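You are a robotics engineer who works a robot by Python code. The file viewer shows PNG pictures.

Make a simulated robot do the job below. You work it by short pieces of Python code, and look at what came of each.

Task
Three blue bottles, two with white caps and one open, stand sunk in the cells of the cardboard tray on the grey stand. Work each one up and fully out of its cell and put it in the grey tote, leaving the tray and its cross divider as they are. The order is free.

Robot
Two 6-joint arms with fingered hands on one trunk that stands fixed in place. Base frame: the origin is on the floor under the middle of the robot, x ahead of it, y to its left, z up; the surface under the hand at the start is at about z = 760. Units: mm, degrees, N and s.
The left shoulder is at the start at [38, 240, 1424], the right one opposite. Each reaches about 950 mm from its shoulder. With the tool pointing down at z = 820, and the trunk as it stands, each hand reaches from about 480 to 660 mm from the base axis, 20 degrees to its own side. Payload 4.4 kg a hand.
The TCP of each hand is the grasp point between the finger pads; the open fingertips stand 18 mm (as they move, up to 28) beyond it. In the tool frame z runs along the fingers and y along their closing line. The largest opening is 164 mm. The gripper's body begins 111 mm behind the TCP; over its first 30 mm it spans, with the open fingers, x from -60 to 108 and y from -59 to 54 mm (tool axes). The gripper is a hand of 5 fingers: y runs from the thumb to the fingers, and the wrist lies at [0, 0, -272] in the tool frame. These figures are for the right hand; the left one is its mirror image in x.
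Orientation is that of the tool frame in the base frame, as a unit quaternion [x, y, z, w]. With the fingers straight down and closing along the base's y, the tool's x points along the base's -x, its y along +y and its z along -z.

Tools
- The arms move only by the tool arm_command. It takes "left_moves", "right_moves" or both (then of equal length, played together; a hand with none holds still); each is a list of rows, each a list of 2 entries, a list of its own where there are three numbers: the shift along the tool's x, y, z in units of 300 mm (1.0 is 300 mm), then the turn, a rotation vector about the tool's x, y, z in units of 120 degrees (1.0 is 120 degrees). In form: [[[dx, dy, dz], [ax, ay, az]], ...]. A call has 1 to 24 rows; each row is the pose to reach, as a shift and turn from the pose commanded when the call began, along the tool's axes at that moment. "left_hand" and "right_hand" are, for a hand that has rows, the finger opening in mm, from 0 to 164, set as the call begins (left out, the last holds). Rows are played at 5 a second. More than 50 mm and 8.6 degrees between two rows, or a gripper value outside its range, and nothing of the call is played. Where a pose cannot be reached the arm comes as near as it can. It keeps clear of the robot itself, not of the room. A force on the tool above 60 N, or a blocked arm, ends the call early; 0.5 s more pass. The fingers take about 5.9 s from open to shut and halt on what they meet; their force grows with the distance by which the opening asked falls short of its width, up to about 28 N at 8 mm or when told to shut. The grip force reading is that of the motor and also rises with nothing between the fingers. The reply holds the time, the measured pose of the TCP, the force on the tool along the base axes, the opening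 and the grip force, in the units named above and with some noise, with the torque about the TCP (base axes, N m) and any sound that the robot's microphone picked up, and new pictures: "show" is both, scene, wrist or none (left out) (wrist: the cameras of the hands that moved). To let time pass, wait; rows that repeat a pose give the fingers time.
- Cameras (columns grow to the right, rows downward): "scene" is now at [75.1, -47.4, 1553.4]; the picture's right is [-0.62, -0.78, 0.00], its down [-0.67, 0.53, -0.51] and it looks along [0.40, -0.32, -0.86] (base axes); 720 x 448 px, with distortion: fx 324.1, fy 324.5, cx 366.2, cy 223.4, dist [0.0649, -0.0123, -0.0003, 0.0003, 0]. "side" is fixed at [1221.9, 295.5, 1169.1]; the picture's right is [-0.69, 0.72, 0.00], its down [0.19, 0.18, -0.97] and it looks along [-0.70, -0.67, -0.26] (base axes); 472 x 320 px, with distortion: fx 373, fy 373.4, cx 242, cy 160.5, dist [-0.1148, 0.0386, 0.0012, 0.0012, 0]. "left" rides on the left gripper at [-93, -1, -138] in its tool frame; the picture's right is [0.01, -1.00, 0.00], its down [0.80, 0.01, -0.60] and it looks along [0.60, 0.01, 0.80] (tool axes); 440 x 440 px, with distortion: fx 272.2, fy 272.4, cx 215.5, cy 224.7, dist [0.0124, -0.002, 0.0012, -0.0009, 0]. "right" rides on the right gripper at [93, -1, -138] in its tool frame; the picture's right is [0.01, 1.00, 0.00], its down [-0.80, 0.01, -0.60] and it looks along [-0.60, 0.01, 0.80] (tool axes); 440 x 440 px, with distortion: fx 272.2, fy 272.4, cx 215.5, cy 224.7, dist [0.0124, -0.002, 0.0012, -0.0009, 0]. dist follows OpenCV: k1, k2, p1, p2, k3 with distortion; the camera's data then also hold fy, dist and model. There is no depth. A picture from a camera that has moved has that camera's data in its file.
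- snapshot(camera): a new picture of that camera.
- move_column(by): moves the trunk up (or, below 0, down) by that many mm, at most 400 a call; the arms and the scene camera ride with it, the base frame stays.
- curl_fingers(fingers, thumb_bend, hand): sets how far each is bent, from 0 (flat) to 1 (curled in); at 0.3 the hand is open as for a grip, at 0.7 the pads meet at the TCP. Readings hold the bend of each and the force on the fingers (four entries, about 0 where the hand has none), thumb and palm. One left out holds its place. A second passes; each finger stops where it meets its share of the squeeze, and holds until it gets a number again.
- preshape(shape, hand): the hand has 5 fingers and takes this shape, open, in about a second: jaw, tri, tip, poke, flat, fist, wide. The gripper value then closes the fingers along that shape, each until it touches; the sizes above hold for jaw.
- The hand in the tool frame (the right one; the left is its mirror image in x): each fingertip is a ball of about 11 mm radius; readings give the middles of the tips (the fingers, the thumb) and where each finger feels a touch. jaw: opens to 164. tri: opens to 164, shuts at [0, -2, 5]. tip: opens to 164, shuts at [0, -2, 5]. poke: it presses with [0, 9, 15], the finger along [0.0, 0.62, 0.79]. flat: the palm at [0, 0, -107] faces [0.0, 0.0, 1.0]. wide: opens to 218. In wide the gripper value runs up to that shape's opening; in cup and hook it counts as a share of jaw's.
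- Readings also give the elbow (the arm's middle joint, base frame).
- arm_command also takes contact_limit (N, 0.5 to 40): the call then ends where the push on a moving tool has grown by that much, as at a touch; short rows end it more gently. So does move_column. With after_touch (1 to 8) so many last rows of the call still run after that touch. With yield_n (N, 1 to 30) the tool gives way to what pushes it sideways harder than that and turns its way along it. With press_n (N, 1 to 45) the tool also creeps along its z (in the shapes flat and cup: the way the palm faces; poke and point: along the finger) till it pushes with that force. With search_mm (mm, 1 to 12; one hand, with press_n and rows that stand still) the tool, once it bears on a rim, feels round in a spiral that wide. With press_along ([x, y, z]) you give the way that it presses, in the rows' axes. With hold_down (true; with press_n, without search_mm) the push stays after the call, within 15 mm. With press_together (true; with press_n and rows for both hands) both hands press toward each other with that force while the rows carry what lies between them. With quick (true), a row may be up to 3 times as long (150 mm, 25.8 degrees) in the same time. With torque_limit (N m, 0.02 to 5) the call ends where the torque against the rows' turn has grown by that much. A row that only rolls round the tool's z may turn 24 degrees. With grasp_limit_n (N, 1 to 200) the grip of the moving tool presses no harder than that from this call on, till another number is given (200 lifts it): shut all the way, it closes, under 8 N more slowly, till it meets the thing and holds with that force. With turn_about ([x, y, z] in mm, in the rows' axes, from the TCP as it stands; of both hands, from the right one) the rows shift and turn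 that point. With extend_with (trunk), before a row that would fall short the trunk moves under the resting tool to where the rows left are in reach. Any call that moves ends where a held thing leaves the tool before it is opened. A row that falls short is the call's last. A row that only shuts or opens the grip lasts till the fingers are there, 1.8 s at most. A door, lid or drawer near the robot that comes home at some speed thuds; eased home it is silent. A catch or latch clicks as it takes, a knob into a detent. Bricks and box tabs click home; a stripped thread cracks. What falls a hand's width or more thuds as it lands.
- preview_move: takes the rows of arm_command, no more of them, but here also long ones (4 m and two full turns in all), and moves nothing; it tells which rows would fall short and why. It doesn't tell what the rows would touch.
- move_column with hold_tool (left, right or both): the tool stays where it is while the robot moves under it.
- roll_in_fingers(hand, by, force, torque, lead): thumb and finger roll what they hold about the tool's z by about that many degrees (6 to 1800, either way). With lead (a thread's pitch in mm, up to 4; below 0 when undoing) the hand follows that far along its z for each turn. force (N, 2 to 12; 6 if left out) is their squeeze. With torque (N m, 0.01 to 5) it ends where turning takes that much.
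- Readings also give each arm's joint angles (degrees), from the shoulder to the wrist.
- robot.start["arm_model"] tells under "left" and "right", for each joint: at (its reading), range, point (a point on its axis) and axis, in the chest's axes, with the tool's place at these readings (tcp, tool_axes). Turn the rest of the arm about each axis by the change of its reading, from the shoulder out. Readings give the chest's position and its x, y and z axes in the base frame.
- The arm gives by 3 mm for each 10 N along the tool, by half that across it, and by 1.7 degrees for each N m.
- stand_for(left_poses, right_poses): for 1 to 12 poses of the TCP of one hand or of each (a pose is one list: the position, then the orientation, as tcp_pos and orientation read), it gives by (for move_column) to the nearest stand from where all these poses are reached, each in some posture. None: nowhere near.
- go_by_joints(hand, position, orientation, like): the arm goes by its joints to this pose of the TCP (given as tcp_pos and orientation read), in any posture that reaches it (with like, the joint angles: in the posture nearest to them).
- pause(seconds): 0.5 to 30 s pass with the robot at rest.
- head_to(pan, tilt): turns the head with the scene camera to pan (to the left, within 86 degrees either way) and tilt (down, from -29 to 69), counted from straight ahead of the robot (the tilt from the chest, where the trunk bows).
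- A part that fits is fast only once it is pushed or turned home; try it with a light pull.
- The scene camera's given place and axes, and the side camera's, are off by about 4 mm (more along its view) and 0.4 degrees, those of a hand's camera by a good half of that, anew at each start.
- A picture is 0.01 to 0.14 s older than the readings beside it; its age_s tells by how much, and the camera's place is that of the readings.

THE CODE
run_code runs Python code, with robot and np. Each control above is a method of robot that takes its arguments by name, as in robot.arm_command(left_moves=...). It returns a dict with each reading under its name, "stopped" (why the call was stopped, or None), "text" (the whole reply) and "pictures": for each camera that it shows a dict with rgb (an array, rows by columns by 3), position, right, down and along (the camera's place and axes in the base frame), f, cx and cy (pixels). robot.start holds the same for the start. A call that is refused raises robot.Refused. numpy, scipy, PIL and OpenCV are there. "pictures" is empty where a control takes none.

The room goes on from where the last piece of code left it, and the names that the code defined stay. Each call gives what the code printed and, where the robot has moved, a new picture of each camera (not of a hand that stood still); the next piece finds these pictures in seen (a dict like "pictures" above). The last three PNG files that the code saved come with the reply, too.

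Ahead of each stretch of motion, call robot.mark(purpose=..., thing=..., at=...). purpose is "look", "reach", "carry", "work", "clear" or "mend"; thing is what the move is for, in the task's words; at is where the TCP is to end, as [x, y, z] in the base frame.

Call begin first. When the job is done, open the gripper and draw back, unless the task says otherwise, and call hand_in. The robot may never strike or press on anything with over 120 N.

Request:
begin()

```text
The code runs in /workdir/runs/start0.
clock: 0.0
left_tcp_pos: [614.7, 30.5, 1076.6]
left_orientation: [0.0, 1.0, 0.001, 0.0]
left_wrist_force: [1.0, 0.8, 0.6]
left_ft_torque: [0.01, -0.01, 0.03]
left_grip_width: 164.0
left_grasp_force: 0.1
left_shape: jaw
left_bend: [0.3, 0.3]
left_finger forces: [0.1, 0.1, 0.0, 0.0, 0.1, 0.0]
left_fingertips: [[-43.0, 92.6, 6.0], [-14.0, 93.0, 6.7], [13.4, 93.6, 5.7], [43.1, 92.9, 6.0], [0.4, -97.0, 3.1]]
left_joint angles: [56.0, -7.4, 0.0, 64.7, 2.9, -116.7, 111.6]
left_elbow: [322.0, 142.8, 1233.3]
right_tcp_pos: [506.0, -450.3, 1053.1]
right_orientation: [-0.001, 1.0, 0.001, 0.001]
right_wrist_force: [0.2, -0.3, 0.1]
right_ft_torque: [-0.01, -0.03, -0.01]
right_grip_width: 163.7
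right_grasp_force: 0.1
right_shape: jaw
right_bend: [0.3, 0.3]
right_finger forces: [0.0, 0.0, 0.1, 0.1, 0.0, 0.1]
right_fingertips: [[42.8, 92.9, 8.2], [14.1, 93.1, 7.0], [-13.8, 93.4, 7.9], [-42.9, 92.9, 7.0], [-0.5, -96.3, 4.0]]
right_joint angles: [25.9, 44.4, 0.0, 92.0, 46.7, -115.5, -80.4]
right_elbow: [192.3, -476.6, 1207.0]
trunk travel left (down, up): [-667.0, 75.0]
chest position: [10.8, -4.3, 1413.9]
chest axes: [[1.0, 0.0, -0.0081], [0.0, 1.0, 0.003], [0.0081, -0.003, 1.0]]
head pan, tilt: [-38.5, 58.6]
at 0 s; pictures: scene, right, left, side
```

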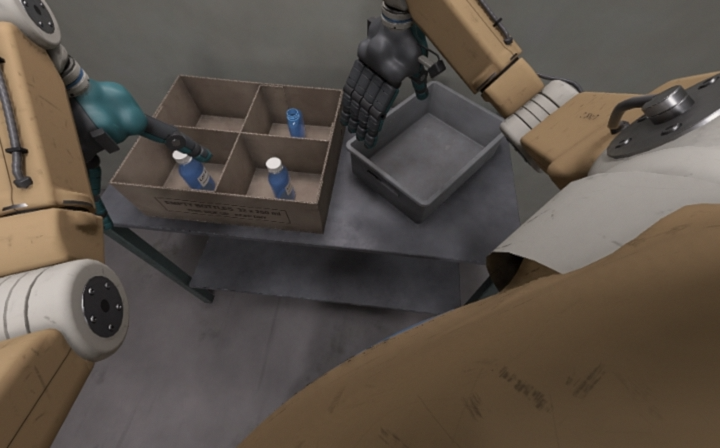

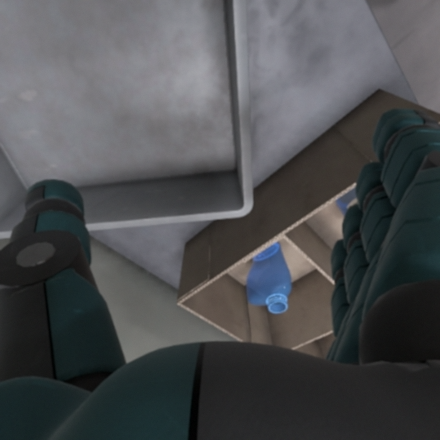

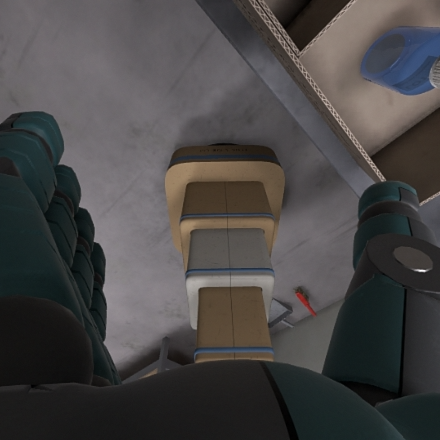

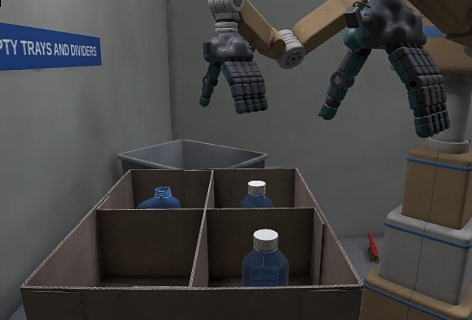

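```python
from PIL import Image
import cv2, json
P=robot.start['pictures']
for k,v in P.items():
    print(k,{a:b for a,b in v.items() if a!='rgb'})
print({k:v for k,v in robot.start.items() if k not in('pictures','text')})
def up(p,box,s,name):
    im=Image.fromarray(np.array(p['rgb'],dtype=np.uint8)).crop(box)
    im=im.resize((im.width*s,im.height*s),Image.BICUBIC); im.save(name)
up(P['scene'],(90,50,370,250),5,'a.png')
up(P['scene'],(320,50,540,250),5,'b.png')
up(P['side'],(0,120,400,320),4,'c.png')
```

```text
scene {'position': array([  75.1,  -47.4, 1553.4]), 'right': array([-0.6218, -0.7832,  0.002 ]), 'down': array([-0.6724,  0.5326, -0.5141]), 'along': array([ 0.4015, -0.321 , -0.8578]), 'f': 324.1, 'cx': 366.2, 'cy': 223.4, 'fy': 324.5, 'dist': array([ 0.0649, -0.0123, -0.0003,  0.0003,  0.    ]), 'model': 'radial', 'age_s': 0.039}
right {'position': array([ 413.2, -451.3, 1191.1]), 'right': array([-0.0119,  0.9999,  0.0035]), 'down': array([0.8   , 0.0074, 0.5999]), 'along': array([ 0.5999,  0.0099, -0.8   ]), 'f': 272.2, 'cx': 215.5, 'cy': 224.7, 'fy': 272.4, 'dist': array([ 0.0124, -0.002 ,  0.0012, -0.0009,  0.    ]), 'model': 'radial', 'age_s': 0.028}
left {'position': array([ 709.3,   27.5, 1215.6]), 'right': array([-0.0121, -0.9999, -0.0024]), 'down': array([-0.7994,  0.0082,  0.6007]), 'along': array([-0.6007,  0.0092, -0.7995]), 'f': 272.2, 'cx': 215.5, 'cy': 224.7, 'fy': 272.4, 'dist': array([ 0.0124, -0.002 ,  0.0012, -0.0009,  0.    ]), 'model': 'radial', 'age_s': 0.05}
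side {'position': array([1221.9,  295.5, 1169.1]), 'right': array([-0.6929,  0.7211,  0.    ]), 'down': array([ 0.1865,  0.1792, -0.966 ]), 'along': array([-0.6965, -0.6693, -0.2587]), 'f': 373.0, 'cx': 242.0, 'cy': 160.5, 'fy': 373.4, 'dist': array([-0.1148,  0.0386,  0.0012,  0.0012,  0.    ]), 'model': 'radial', 'age_s': 0.105}
{'stopped': None, 'clock': 0.0, 'left_tcp_pos': [614.7, 30.5, 1076.6], 'left_orientation': [0.0, 1.0, 0.001, 0.0], 'left_wrist_force': [1.0, 0.8, 0.6], 'left_ft_torque': [0.01, -0.01, 0.03], 'left_grip_width': 164.0, 'left_grasp_force': 0.1, 'left_shape': 'jaw', 'left_bend': [0.3, 0.3], 'left_finger forces': [0.1, 0.1, 0.0, 0.0, 0.1, 0.0], 'left_fingertips': [[-43.0, 92.6, 6.0], [-14.0, 93.0, 6.7], [13.4, 93.6, 5.7], [43.1, 92.9, 6.0], [0.4, -97.0, 3.1]], 'left_joint angles': [56.0, -7.4, 0.0, 64.7, 2.9, -116.7, 111.6], 'left_elbow': [322.0, 142.8, 1233.3], 'right_tcp_pos': [506.0, -450.3, 1053.1], 'right_orientation': [-0.001, 1.0, 0.001, 0.001], 'right_wrist_force': [0.2, -0.3, 0.1], 'right_ft_torque': [-0.01, -0.03, -0.01], 'right_grip_width': 163.7, 'right_grasp_force': 0.1, 'right_shape': 'jaw', 'right_bend': [0.3, 0.3], 'right_finger forces': [0.0, 0.0, 0.1, 0.1, 0.0, 0.1], 'right_fingertips': [[42.8, 92.9, 8.2], [14.1, 93.1, 7.0], [-13.8, 93.4, 7.9], [-42.9, 92.9, 7.0], [-0.5, -96.3, 4.0]], 'right_joint angles': [25.9, 44.4, 0.0, 92.0, 46.7, -115.5, -80.4], 'right_elbow': [192.3, -476.6, 1207.0], 'trunk travel left (down, up)': [-667.0, 75.0], 'chest position': [10.8, -4.3, 1413.9], 'chest axes': [[1.0, 0.0, -0.0081], [0.0, 1.0, 0.003], [0.0081, -0.003, 1.0]], 'head pan, tilt': [-38.5, 58.6], 'arm_model': {'left': {'at': [56.04, -7.44, 0.0, 64.66, 2.92, -116.7, 111.62], 'range': [[-66.0, 170.0], [-23.0, 147.0], [0.0, 0.0], [2.0, 144.0],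 [-164.0, 164.0], [-115.0, 115.0], [-172.0, 172.0]], 'point': [[10.2, 174.6, 0.6], [27.8, 243.9, 9.5], [108.2, 217.4, -54.4], [312.9, 148.0, -178.9], [412.9, 110.2, -157.9], [595.9, 37.7, -55.2], [596.6, 37.5, -110.2]], 'axis': [[0.002, -0.9562, -0.2927], [0.5531, -0.2427, 0.7969], [0.0, 0.0, 0.0], [-0.3454, -0.9374, -0.0458], [-0.8244, 0.3263, -0.4625], [-0.3678, -0.9299, -0.0006], [-0.014, 0.0049, 0.9999]], 'slides': [False, False, False, False, False, False, False], 'tcp': [599.7, 36.4, -327.2], 'tool_axes': [[-0.9999, -0.0007, -0.014], [-0.0006, 1.0, -0.0049], [0.014, -0.0049, -0.9999]]}, 'right': {'at': [25.89, 44.38, 0.0, 92.04, 46.69, -115.55, -80.35], 'range': [[-66.0, 170.0], [-23.0, 147.0], [0.0, 0.0], [2.0, 144.0], [-164.0, 164.0], [-115.0, 115.0], [-172.0, 172.0]], 'point': [[10.2, -166.2, 1.6], [19.5, -237.5, 4.0], [61.2, -309.1, -62.3], [186.0, -472.1, -203.9], [291.3, -476.7, -176.2], [487.1, -442.5, -77.5], [487.9, -442.7, -132.5]], 'axis': [[-0.0021, -0.9545, 0.2984], [-0.8967, -0.1303, -0.423], [0.0, 0.0, 0.0], [-0.2041, -0.7263, 0.6564], [0.8822, 0.1542, 0.4449], [0.1688, -0.9856, 0.0069], [0.0162, -0.0042, -0.9999]], 'slides': [False, False, False, False, False, False, False], 'tcp': [491.5, -443.6, -349.4], 'tool_axes': [[-0.9999, -0.0014, -0.0162], [-0.0013, 1.0, -0.0042], [0.0162, -0.0042, -0.9999]]}}}
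at 0 s; pictures: a.png, b.png, c.png
```

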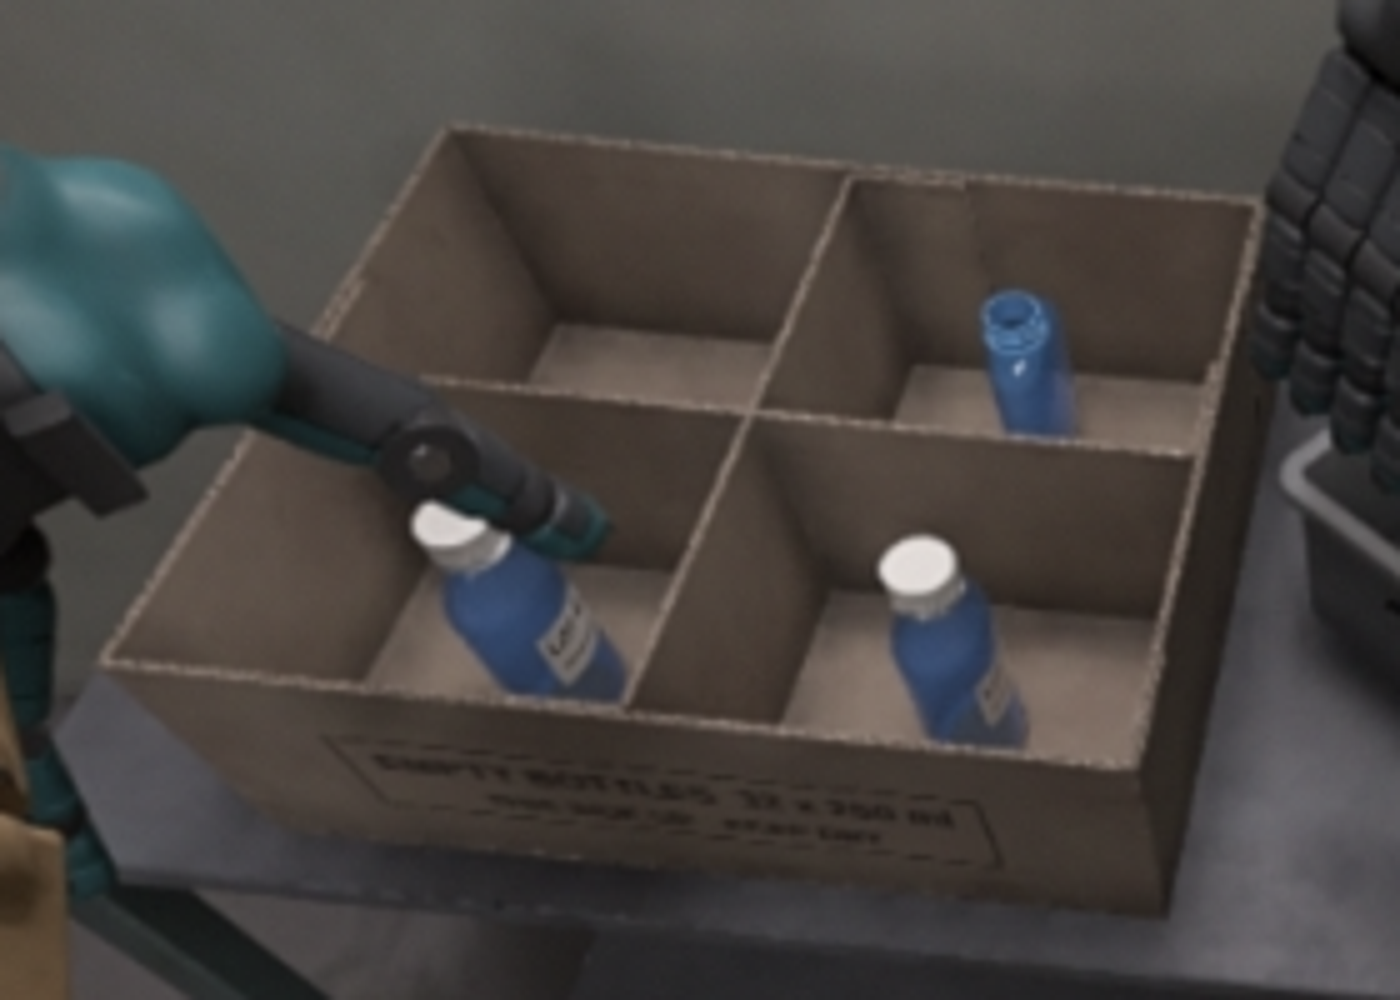

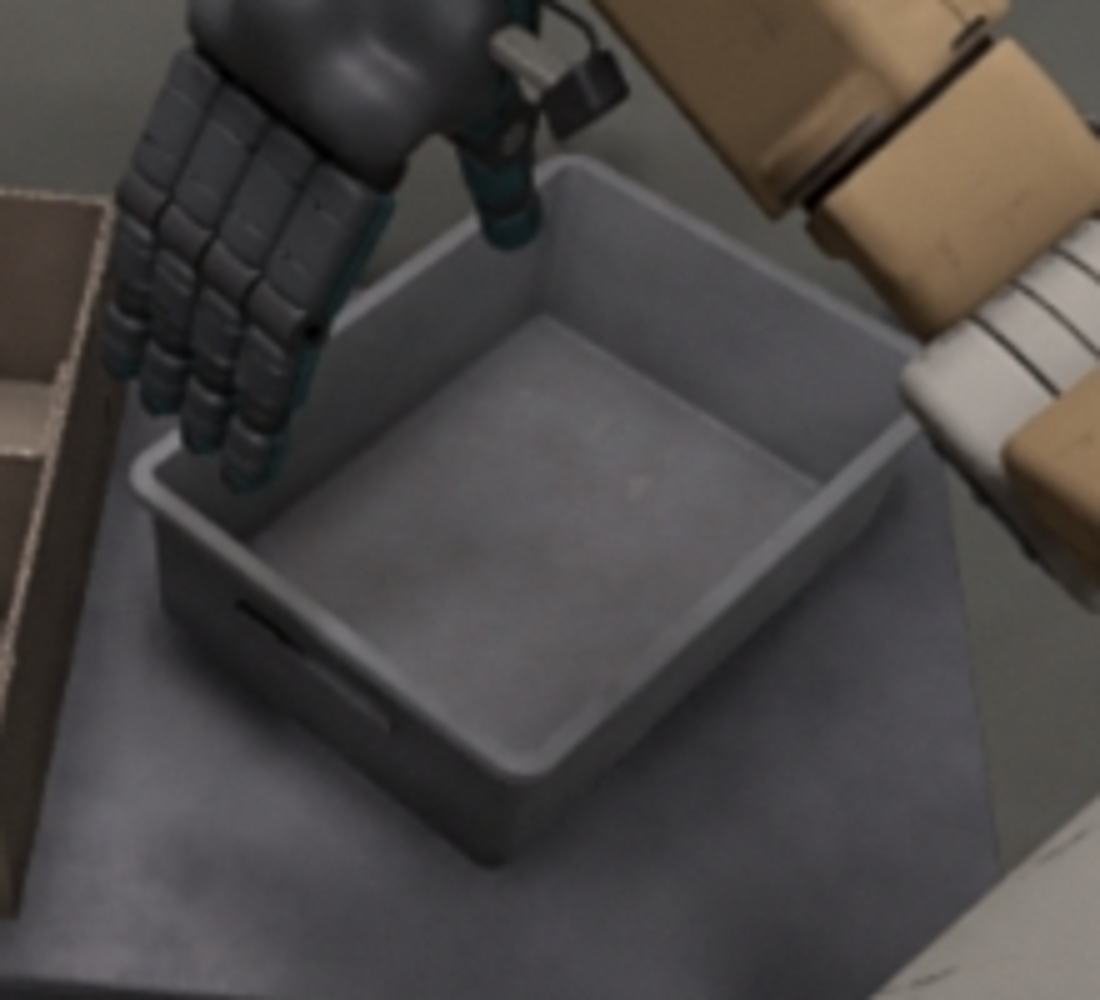

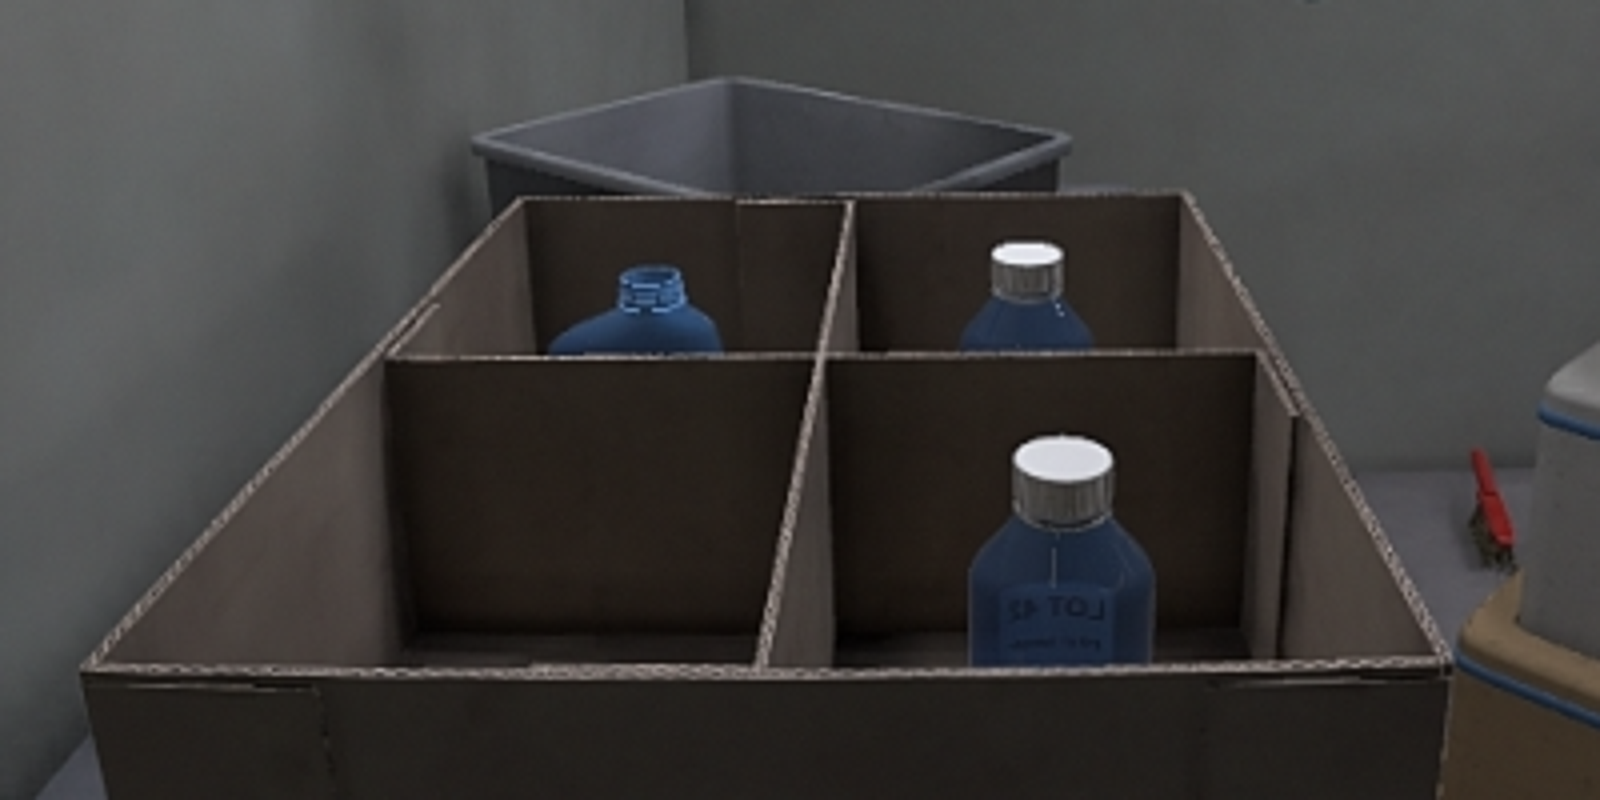

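```python
def K(p): return np.array([[p['f'],0,p['cx']],[0,p.get('fy',p['f']),p['cy']],[0,0,1.]])
def Rm(p): return np.array([p['right'],p['down'],p['along']],float)
def ray(p,uv):
    n=cv2.undistortPointsIter(np.array([[uv]],float),K(p),np.array(p['dist'],float),None,None,(3,100,1e-9))[0,0]
    d=Rm(p).T@np.array([n[0],n[1],1]); return np.array(p['position'],float),d/np.linalg.norm(d)
def proj(p,X):
    X=np.atleast_2d(np.array(X,float)); c=(X-np.array(p['position']))@np.linalg.inv(Rm(p))
    return cv2.projectPoints(c,np.zeros(3),np.zeros(3),K(p),np.array(p['dist'],float))[0][:,0]
def tri(*obs):
    A=np.zeros((3,3));b=np.zeros(3);rs=[]
    for p,uv in obs:
        o,d=ray(p,uv);M=np.eye(3)-np.outer(d,d);A+=M;b+=M@o;rs.append((o,M))
    X=np.linalg.solve(A,b)
    return X.round(1),[round(float(np.linalg.norm(M@(X-o))),1) for o,M in rs]
def onz(p,uv,z):
    o,d=ray(p,uv);return (o+d*(z-o[2])/d[2]).round(1)
A=lambda x,y:(90+x/5-.5,50+y/5-.5)
B=lambda x,y:(320+x/5-.5,50+y/5-.5)
C=lambda x,y:(x/4-.5,120+y/4-.5)
sc,sd=P['scene'],P['side']
pts={'farL':(A(448,127),C(85,668)),'farR':(A(1262,203),C(522,199)),'nearR':(A(1138,766),C(1186,194)),'nearL':(A(103,661),C(1450,664)),
'cross':(A(752,412),C(822,356)),'cap1':(A(450,522),C(1063,458)),'cap2':(A(918,564),C(1027,254)),'open':(A(1013,313),C(651,274)),
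'toteA':(B(128,475),None),'toteFar':(B(567,152),C(470,143)),'toteNear':(B(522,778),C(1075,140))}
for k,(a,c) in pts.items():
    if c: print(k,tri((sc,a),(sd,c)))
print('tray floor corner',onz(sc,A(1168,915),760))
up(P['right'],(160,160,380,380),5,'a.png')
up(P['left'],(240,0,440,200),5,'b.png')
up(P['side'],(172,0,472,160),5,'c.png')
```

```text
farL (array([1137.6, -165.6,  910.8]), [3.8, 3.8])
farR (array([ 781.6, -516.5,  913.6]), [3.2, 3.2])
nearR (array([ 489.5, -226.9,  913.7]), [4.1, 4.1])
nearL (array([846.9, 128. , 911.9]), [5.4, 5.4])
cross (array([ 813.4, -195. ,  911.1]), [3.9, 3.9])
cap1 (array([828.1, -37.5, 917.8]), [2.8, 2.8])
cap2 (array([ 657.9, -208.3,  919.3]), [3.5, 3.5])
open (array([ 798.6, -351.1,  908.4]), [2.6, 2.6])
toteFar (array([ 672.7, -796.1,  881.9]), [4.5, 4.5])
toteNear (array([ 339.2, -440.6,  883.5]), [2.9, 2.9])
tray floor corner [ 498.2 -231.1  760. ]
at 0 s; pictures: a.png, b.png, c.png
```

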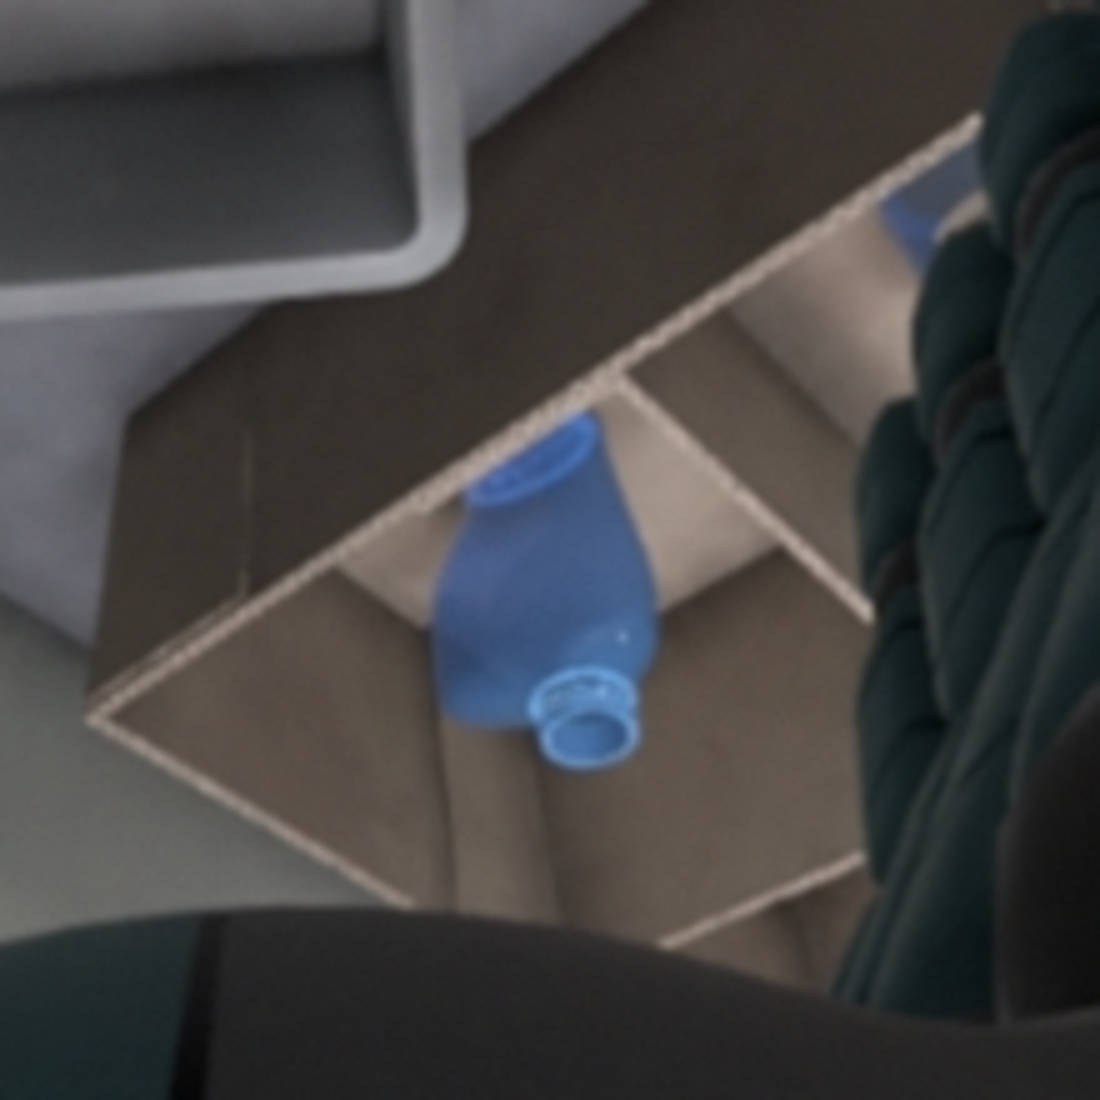

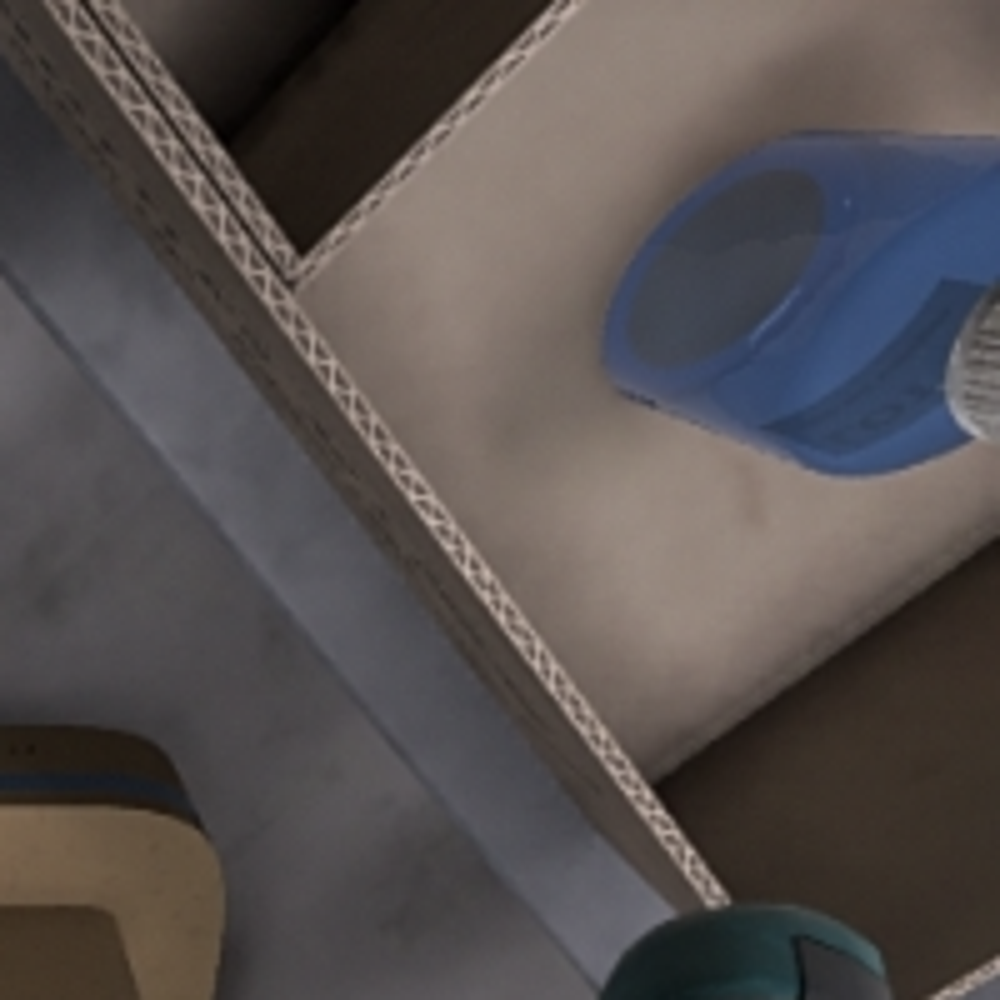

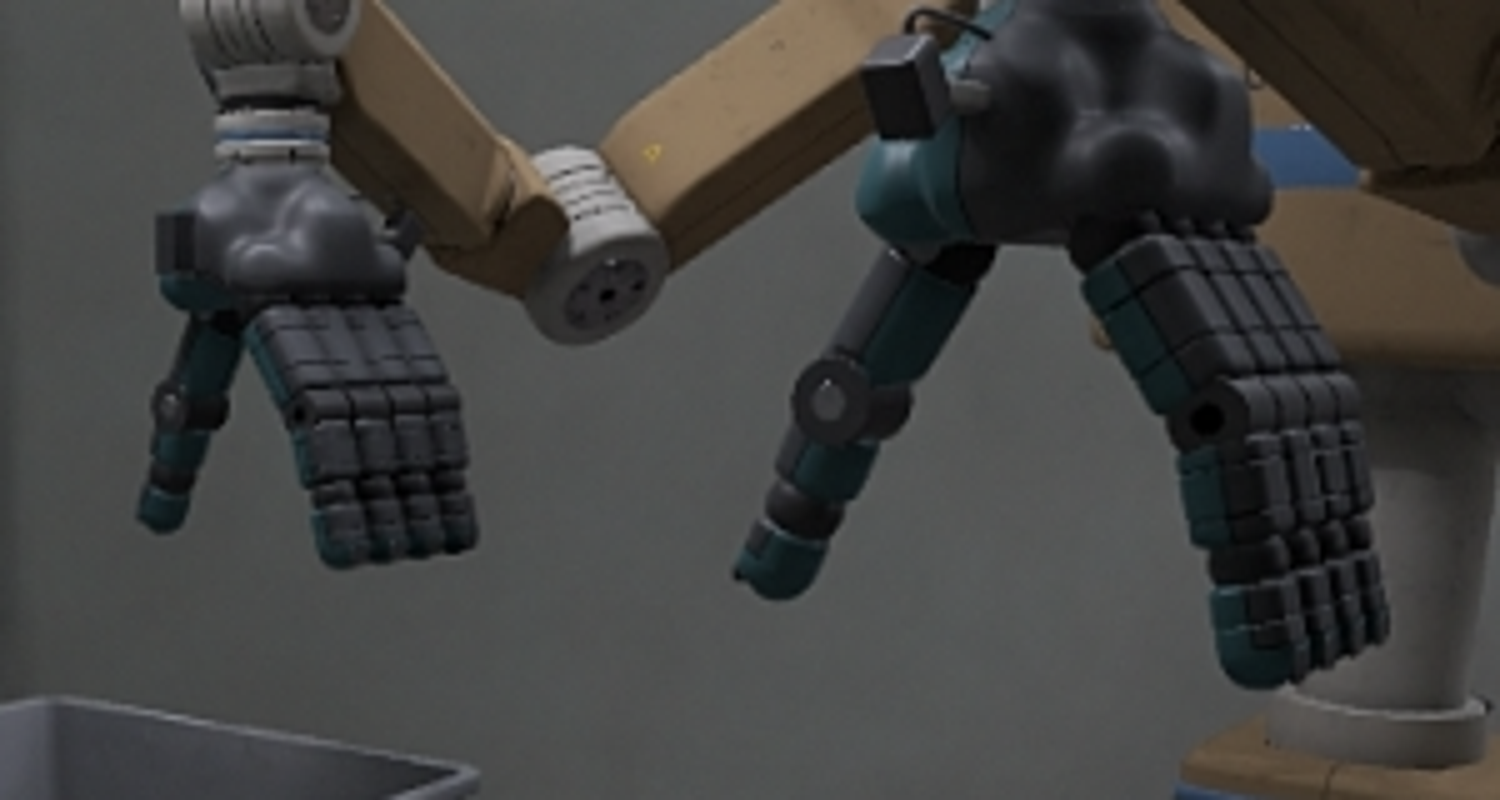

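```python
from scipy.spatial.transform import Rotation as Rot, Slerp
from scipy.optimize import least_squares
def toolR(az,tilt,roll=0):
    # down, closing along y ; lean outward toward azimuth az ; roll about tool z
    R0=np.diag([-1.,1,-1])
    return Rot.from_euler('z',az,degrees=True).as_matrix()@Rot.from_euler('y',-tilt,degrees=True).as_matrix()@R0@Rot.from_euler('z',roll,degrees=True).as_matrix()
def pose(p,R): return [float(x) for x in p]+[float(x) for x in Rot.from_matrix(R).as_quat()]
bt={'cap1':[828,-37,905],'cap2':[658,-208,905],'open':[798,-351,895]}
for k,p in bt.items():
    az=np.degrees(np.arctan2(p[1]+240,p[0]-38))
    for t in (0,10,20,25,30,35,40,45):
        try:
            r=robot.stand_for(right_poses=[pose(p,toolR(az,t))])
            print(k,round(az),t,r['text'][:200])
        except Exception as e: print(k,t,e)
```

```text
cap1 14 0 by: None
cap1 14 10 by: None
cap1 14 20 by: None
cap1 14 25 by: None
cap1 14 30 by: None
cap1 14 35 by: -400.0
cap1 14 40 by: -400.0
cap1 14 45 by: -400.0
cap2 3 0 by: -100.0
cap2 3 10 by: -200.0
cap2 3 20 by: -200.0
cap2 3 25 by: -100.0
cap2 3 30 by: -100.0
cap2 3 35 by: -100.0
cap2 3 40 by: 0.0
cap2 3 45 by: 0.0
open -8 0 by: None
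open -8 10 by: None
open -8 20 by: None
open -8 25 by: -400.0
open -8 30 by: -400.0
open -8 35 by: -400.0
open -8 40 by: -400.0
open -8 45 by: -400.0
at 0 s; pictures: scene, side
```

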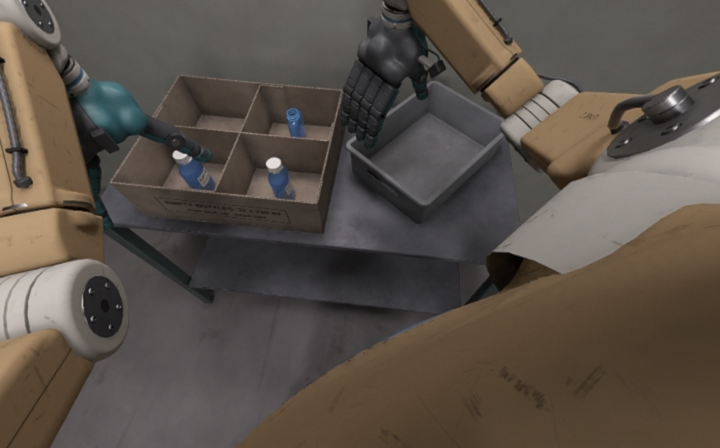

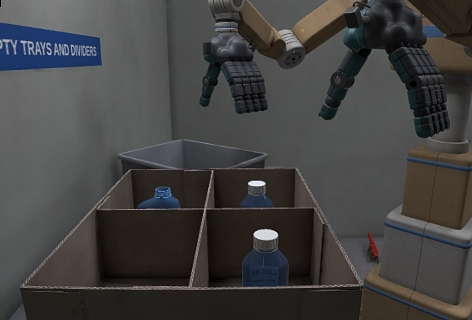

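```python
AM=robot.start['arm_model']
ch0=np.array(robot.start['chest position']); chR=np.array(robot.start['chest axes']).T
def fk(q,h='right',ch=None,cR=None,full=False):
    m=AM[h]; ch=ch0 if ch is None else ch; cR=chR if cR is None else cR
    R=np.eye(3);t=np.zeros(3);ps=[]
    for i in range(7):
        pt=np.array(m['point'][i]); ps.append(ch+cR@(R@pt+t))
        if i==2: continue
        ax=np.array(m['axis'][i]);ax=ax/np.linalg.norm(ax)
        Ri=Rot.from_rotvec(ax*np.radians(q[i]-m['at'][i])).as_matrix()
        t=t+R@(pt-Ri@pt);R=R@Ri
    p=ch+cR@(R@np.array(m['tcp'])+t);T=cR@R@np.array(m['tool_axes']).T
    return (p,T,ps) if full else (p,T)
print(fk(robot.start['right_joint angles'],full=True))
idx=[0,1,3,4,5,6]
def ik(p,R,q0,h='right',ch=None,cR=None):
    m=AM[h];lo=np.array(m['range'])[idx,0];hi=np.array(m['range'])[idx,1]
    def f(x):
        q=np.zeros(7);q[idx]=x;pp,T=fk(q,h,ch,cR)
        return np.r_[pp-p,300*Rot.from_matrix(T@R.T).as_rotvec()]
    r=least_squares(f,np.clip(np.array(q0,float)[idx],lo+.01,hi-.01),bounds=(lo,hi),max_nfev=60)
    q=np.zeros(7);q[idx]=r.x
    return q.round(1),round(float(np.linalg.norm(r.fun)),1)
q0=robot.start['right_joint angles']
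for dz in (-200,-300,-400):
  for k,p in bt.items():
    az=np.degrees(np.arctan2(p[1]+240,p[0]-38))
    for t in ((0,20,35) if k=='cap2' else (20,25,30,35,40,45)):
        print(dz,k,t,ik(np.array(p),toolR(az,t),q0,ch=ch0+[0,0,dz]))
```

```text
(array([ 499.69445583, -447.04423431, 1059.20449017]), array([[-1.0000261 , -0.00173313,  0.00863726],
       [-0.0017501 ,  1.00001213, -0.00107779],
       [-0.00864119, -0.00107111, -1.00003947]]), [array([  21.01296, -170.5048 , 1414.91878]), array([  30.33572595, -241.81151944, 1417.03110024]), array([  71.50616004, -313.23747149, 1350.20968253]), array([ 195.17426338, -475.86919651, 1207.1870722 ]), array([ 300.70398947, -480.60580595, 1233.98987324]), array([ 497.35096026, -446.79332564, 1331.14224495]), array([ 497.73498222, -446.82154391, 1276.13535924])])
-200 cap1 20 (array([ 83. ,   1.7,   0. ,  10.1,  14.2, -65.2, -88.7]), 30.2)
-200 cap1 25 (array([ 82.4,   1.5,   0. ,  10.1,  13.9, -61.5, -88.7]), 14.2)
-200 cap1 30 (array([ 78. ,   1.2,   0. ,  17.8,  12.1, -61.4, -87.7]), 0.0)
-200 cap1 35 (array([ 67.2,   0.2,   0. ,  37.2,   8.1, -65.5, -86.4]), 0.0)
-200 cap1 40 (array([ 61.1,  -0.7,   0. ,  46.7,   5.8, -64.2, -86.3]), 0.0)
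-200 cap1 45 (array([ 56.1,  -1.7,   0. ,  53.4,   4. , -61.2, -86.7]), 0.0)
-200 cap2 0 (array([  58.5,   12.6,    0. ,   58.7,   16.4, -115. ,  -81.8]), 2.0)
-200 cap2 20 (array([  42.8,   10.8,    0. ,   87.6,   11.8, -108.5,  -80.5]), 0.0)
-200 cap2 35 (array([ 32. ,   8. ,   0. , 101.4,   6.6, -96.9, -82.2]), 0.0)
-200 open 20 (array([ 68.9,  23.4,   0. ,  25.5,  18. , -76. , -85.6]), 0.0)
-200 open 25 (array([ 60.3,  23.4,   0. ,  42. ,  17.5, -78.4, -82.5]), 0.0)
-200 open 30 (array([ 54.6,  23.2,   0. ,  51.9,  16.6, -77.3, -80.5]), 0.0)
-200 open 35 (array([ 49.8,  22.8,   0. ,  59.3,  15.4, -74.8, -78.9]), 0.0)
-200 open 40 (array([ 45.6,  22.4,   0. ,  65.2,  13.8, -71.4, -77.6]), 0.0)
-200 open 45 (array([ 41.8,  21.8,   0. ,  69.7,  11.9, -67.2, -76.4]), 0.0)
-300 cap1 20 (array([ 90.9,   4.1,   0. ,  10.1,  16.5, -73.3, -88.6]), 26.8)
-300 cap1 25 (array([ 90.5,   4. ,   0. ,  10.1,  16.3, -70. , -88.6]), 10.0)
-300 cap1 30 (array([ 81.4,   3.4,   0. ,  27.6,  13.3, -74.7, -86.4]), 0.0)
-300 cap1 35 (array([ 73.1,   2.6,   0. ,  42.7,  10.5, -76.6, -85.3]), 0.0)
-300 cap1 40 (array([ 67.3,   1.7,   0. ,  52.1,   8.3, -75.5, -85. ]), 0.0)
-300 cap1 45 (array([ 62.4,   0.7,   0. ,  59.2,   6.4, -72.9, -85.2]), 0.0)
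-300 cap2 0 (array([  75.4,   15.7,    0. ,   39. ,   19. , -115. ,  -83.8]), 35.5)
-300 cap2 20 (array([  51.7,   15.7,    0. ,   87.6,   18.7, -115. ,  -77.2]), 18.4)
-300 cap2 35 (array([  42.4,   13.2,    0. ,  104.1,   12.4, -109.3,  -77.7]), 0.0)
-300 open 20 (array([ 74.4,  26.2,   0. ,  30.6,  18.5, -86.8, -85. ]), 0.0)
-300 open 25 (array([ 66.7,  26.3,   0. ,  45.6,  18.9, -88.6, -82. ]), 0.0)
-300 open 30 (array([ 61.1,  26.4,   0. ,  55.5,  18.6, -87.7, -79.9]), 0.0)
-300 open 35 (array([ 56.4,  26.3,   0. ,  63.3,  17.9, -85.6, -78.2]), 0.0)
-300 open 40 (array([ 52.2,  26. ,   0. ,  69.6,  16.7, -82.5, -76.8]), 0.0)
-300 open 45 (array([ 48.2,  25.7,   0. ,  74.8,  15.1, -78.8, -75.6]), 0.0)
-400 cap1 20 (array([ 98.4,   6.7,   0. ,  10.1,  18.4, -80.1, -88.6]), 33.8)
-400 cap1 25 (array([ 98.1,   6.6,   0. ,  10.1,  18.3, -77. , -88.6]), 16.6)
-400 cap1 30 (array([ 95.7,   6.4,   0. ,  14.4,  17.6, -75.8, -87.9]), 0.0)
-400 cap1 35 (array([ 83.3,   5.6,   0. ,  39. ,  14.2, -82.8, -84.7]), 0.0)
-400 cap1 40 (array([ 77. ,   4.8,   0. ,  50.3,  12.1, -82.9, -83.9]), 0.0)
-400 cap1 45 (array([ 71.8,   4. ,   0. ,  58.5,  10.1, -81.2, -83.6]), 0.0)
-400 cap2 0 (array([  94.2,   18.4,    0. ,   17.3,   18.6, -115. ,  -87.4]), 37.3)
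-400 cap2 20 (array([  61.8,   21.7,    0. ,   81.1,   27.6, -115. ,  -75.3]), 56.1)
-400 cap2 35 (array([  53.1,   19.9,    0. ,  101.9,   21.6, -115. ,  -73. ]), 16.0)
-400 open 20 (array([ 88.2,  28.4,   0. ,  18. ,  17.3, -88.8, -87.5]), 0.0)
-400 open 25 (array([ 77. ,  28.8,   0. ,  40.7,  19.2, -94.7, -83.2]), 0.0)
-400 open 30 (array([ 70.9,  29.1,   0. ,  52.4,  19.8, -94.8, -80.7]), 0.0)
-400 open 35 (array([ 65.8,  29.3,   0. ,  61.3,  19.7, -93.4, -78.6]), 0.0)
-400 open 40 (array([ 61.4,  29.4,   0. ,  68.6,  19.2, -91. , -76.9]), 0.0)
-400 open 45 (array([ 57.3,  29.3,   0. ,  74.7,  18.2, -87.9, -75.5]), 0.0)
at 0 s; pictures: none, as the robot has not moved
```

```python
Rr=lambda x,y:(160+x/5-.5,160+y/5-.5)
Ll=lambda x,y:(240+x/5-.5,y/5-.5)
OBS=[]  # (camera name, picture, point, uv)
for k,(a,c) in pts.items():
    if not k.startswith('tote'): OBS+= [('scene',sc,k,a),('side',sd,k,c)]
OBS+=[('right',P['right'],'farR',Rr(90,718)),('right',P['right'],'open',Rr(589,738)),
('right',P['right'],'dR',Rr(617,378)),('scene',sc,'dR',A(1195,455)),('side',sd,'dR',C(850,203)),
('left',P['left'],'dN',Ll(293,280)),('scene',sc,'dN',A(628,706)),('side',sd,'dN',C(1260,352)),
('scene',sc,'dF',A(848,177)),('side',sd,'dF',C(386,357))]
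def adj(p,d):
    R=Rm(p); q=dict(p); q['position']=np.array(p['position'])+R.T@d[:3]
    R2=Rot.from_rotvec(np.radians(d[3:6])).as_matrix()@R
    q['right'],q['down'],q['along']=R2; return q
cams=['scene','side','right','left']; sig={'scene':(3,3,5,.3,.3,.3),'side':(3,3,5,.3,.3,.3),'right':(1.6,1.6,2.5,.17,.17,.17),'left':(1.6,1.6,2.5,.17,.17,.17)}
def bundle(OBS,known={}):
    names=sorted({o[2] for o in OBS}-set(known))
    X0=[tri(*[(o[1],o[3]) for o in OBS if o[2]==n])[0] for n in names]
    def f(x):
        D=x[:24].reshape(4,6);X=dict(zip(names,x[24:].reshape(-1,3)));X.update(known)
        r=[(proj(adj(p,D[cams.index(c)]),X[n])[0]-uv)/.5 for c,p,n,uv in OBS]
        return np.concatenate(r+[D[i]/sig[c] for i,c in enumerate(cams)])
    s=least_squares(f,np.r_[np.zeros(24),np.ravel(X0)])
    return dict(zip(cams,s.x[:24].reshape(4,6))),dict(zip(names,s.x[24:].reshape(-1,3))),s.fun[:2*len(OBS)].reshape(-1,2)*.5
D,X,res=bundle(OBS)
np.set_printoptions(suppress=True,precision=2,linewidth=160)
print(D);[print(k,v) for k,v in X.items()];print(np.abs(res).max())
s2,d2,r2,l2=[adj(P[c],D[c]) for c in cams]
print('toteFar',tri((s2,B(567,152)),(d2,C(470,143))),'near',tri((s2,B(522,778)),(d2,C(1075,140))),'A',tri((s2,B(130,475)),(r2,Rr(448,258))))
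print('back',onz(d2,C(733,76),882))
print('floor far',onz(s2,B(540,315),763),'floorA',onz(r2,Rr(385,48),763),'outer near',onz(s2,B(495,868),760))
# profiles in the side view, in the vertical plane through each neck
def onplane(p,uv,X0,n):
    o,d=ray(p,uv);return o+d*((X0-o)@n)/(d@n)
n=np.array([.71,.704,0]);u=np.array([-.704,.71,0])
for nm,l in (('cap1',[(1013,458),(1113,458),(1015,503),(1112,503),(1012,520),(1115,520),(985,548),(1140,548),(970,578),(1155,578),(970,650),(1153,650)]),('open',[(621,274),(681,274),(617,302),(686,302),(600,318),(700,318),(570,330),(715,330),(548,350),(722,350)]),('cap2',[(992,254),(1063,254),(992,288),(1063,288),(962,340),(1092,340)])):
    for q in l:
        w=onplane(d2,C(*q),X[nm],n)-X[nm];print(nm,q,round(w@u,1),round(w[2],1))
```

```text
{'scene': array([-2.85,  1.23, -1.91,  0.28,  0.3 , -0.07]), 'side': array([-0.9 ,  0.55,  2.48,  0.08,  0.01, -0.22]), 'right': array([-1.64,  1.62,  2.  ,  0.11,  0.1 , -0.05]), 'left': array([-1.04,  1.58,  3.14,  0.12,  0.07,  0.01])}
cap1 [832.55 -31.93 918.15]
cap2 [ 662.1  -202.61  917.7 ]
cross [ 817.07 -188.29  910.61]
dF [ 958.62 -327.42  911.38]
dN [677.03 -48.54 909.57]
dR [ 644.15 -360.57  909.53]
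farL [1137.54 -156.64  912.87]
farR [ 784.29 -509.88  912.61]
nearL [850.17 132.95 912.45]
nearR [ 493.45 -222.05  911.09]
open [ 801.55 -344.33  907.46]
0.6871236357346504
toteFar (array([ 674.9, -788.2,  880.1]), [1.1, 1.1]) near (array([ 342.3, -436.2,  880.1]), [0.4, 0.4]) A (array([ 626. , -403.7,  881.3]), [1.0, 1.0])
back [ 377.4 -829.8  882. ]
floor far [ 665.4 -782.2  763. ] floorA [ 618.7 -414.   763. ] outer near [ 354.3 -451.1  760. ]
cap1 (1013, 458) -19.2 0.6
cap1 (1113, 458) 18.1 0.1
cap1 (1015, 503) -18.3 -18.0
cap1 (1112, 503) 18.2 -18.6
cap1 (1012, 520) -19.4 -25.1
cap1 (1115, 520) 19.5 -25.8
cap1 (985, 548) -29.6 -36.9
cap1 (1140, 548) 29.4 -37.9
cap1 (970, 578) -35.4 -49.7
cap1 (1155, 578) 35.5 -51.0
cap1 (970, 650) -35.5 -81.6
cap1 (1153, 650) 35.9 -82.9
open (621, 274) -16.5 0.5
open (681, 274) 15.6 0.3
open (617, 302) -19.7 -15.3
open (686, 302) 17.4 -15.5
open (600, 318) -29.5 -24.3
open (700, 318) 24.4 -24.6
open (570, 330) -46.4 -31.1
open (715, 330) 32.1 -31.5
open (548, 350) -59.3 -42.6
open (722, 350) 35.3 -43.0
cap2 (992, 254) -18.4 0.1
cap2 (1063, 254) 19.1 -0.2
cap2 (992, 288) -18.4 -18.8
cap2 (1063, 288) 19.3 -19.2
cap2 (962, 340) -34.5 -48.2
cap2 (1092, 340) 35.3 -49.0
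at 0 s; pictures: none, as the robot has not moved
```

```python
SH=np.array([30,-242.])
def azof(p): return np.degrees(np.arctan2(p[1]-SH[1],p[0]-SH[0]))
G={'cap1':np.array([832.5,-32,907]),'cap2':np.array([662,-202.6,907]),'open':np.array([801.5,-344.3,899])}
SL={'cap1':np.array([563,-702.]),'open':np.array([540,-545.]),'cap2':np.array([455,-650.])}
qs=[50,20,0,60,15,-85,95]
for k in G:
  for dz in (-50,-80,-110,-140,-170,-200,-230):
    ok=[]
    for t in range(0,46,5):
        good=True
        for xy,zs in ((G[k][:2],(0,175)),(SL[k],(0,150))):
            for z in zs:
                R=toolR(azof(xy),t,180);p=np.r_[xy,G[k][2]+z]-11*R[:,2]
                q,e=ik(p,R,qs,ch=ch0+[0,0,dz])
                if e>0.1 or q[3]<20 or q[5]<-113: good=False;break
            if not good:break
        if good: ok.append(t)
    print(k,dz,ok)
```

```text
cap1 -50 [45]
cap1 -80 [40, 45]
cap1 -110 [35, 40, 45]
cap1 -140 [35, 40, 45]
cap1 -170 [35, 40, 45]
cap1 -200 [35, 40, 45]
cap1 -230 [35, 40, 45]
cap2 -50 [20, 25, 30, 35, 40]
cap2 -80 [25, 30, 35]
cap2 -110 []
cap2 -140 []
cap2 -170 []
cap2 -200 []
cap2 -230 []
open -50 [30, 35, 40, 45]
open -80 [25, 30, 35, 40, 45]
open -110 [25, 30, 35, 40, 45]
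open -140 [25, 30, 35, 40, 45]
open -170 [20, 25, 30, 35, 40, 45]
open -200 [20, 25, 30, 35, 40, 45]
open -230 [25, 30, 35, 40, 45]
at 0 s; pictures: none, as the robot has not moved
```

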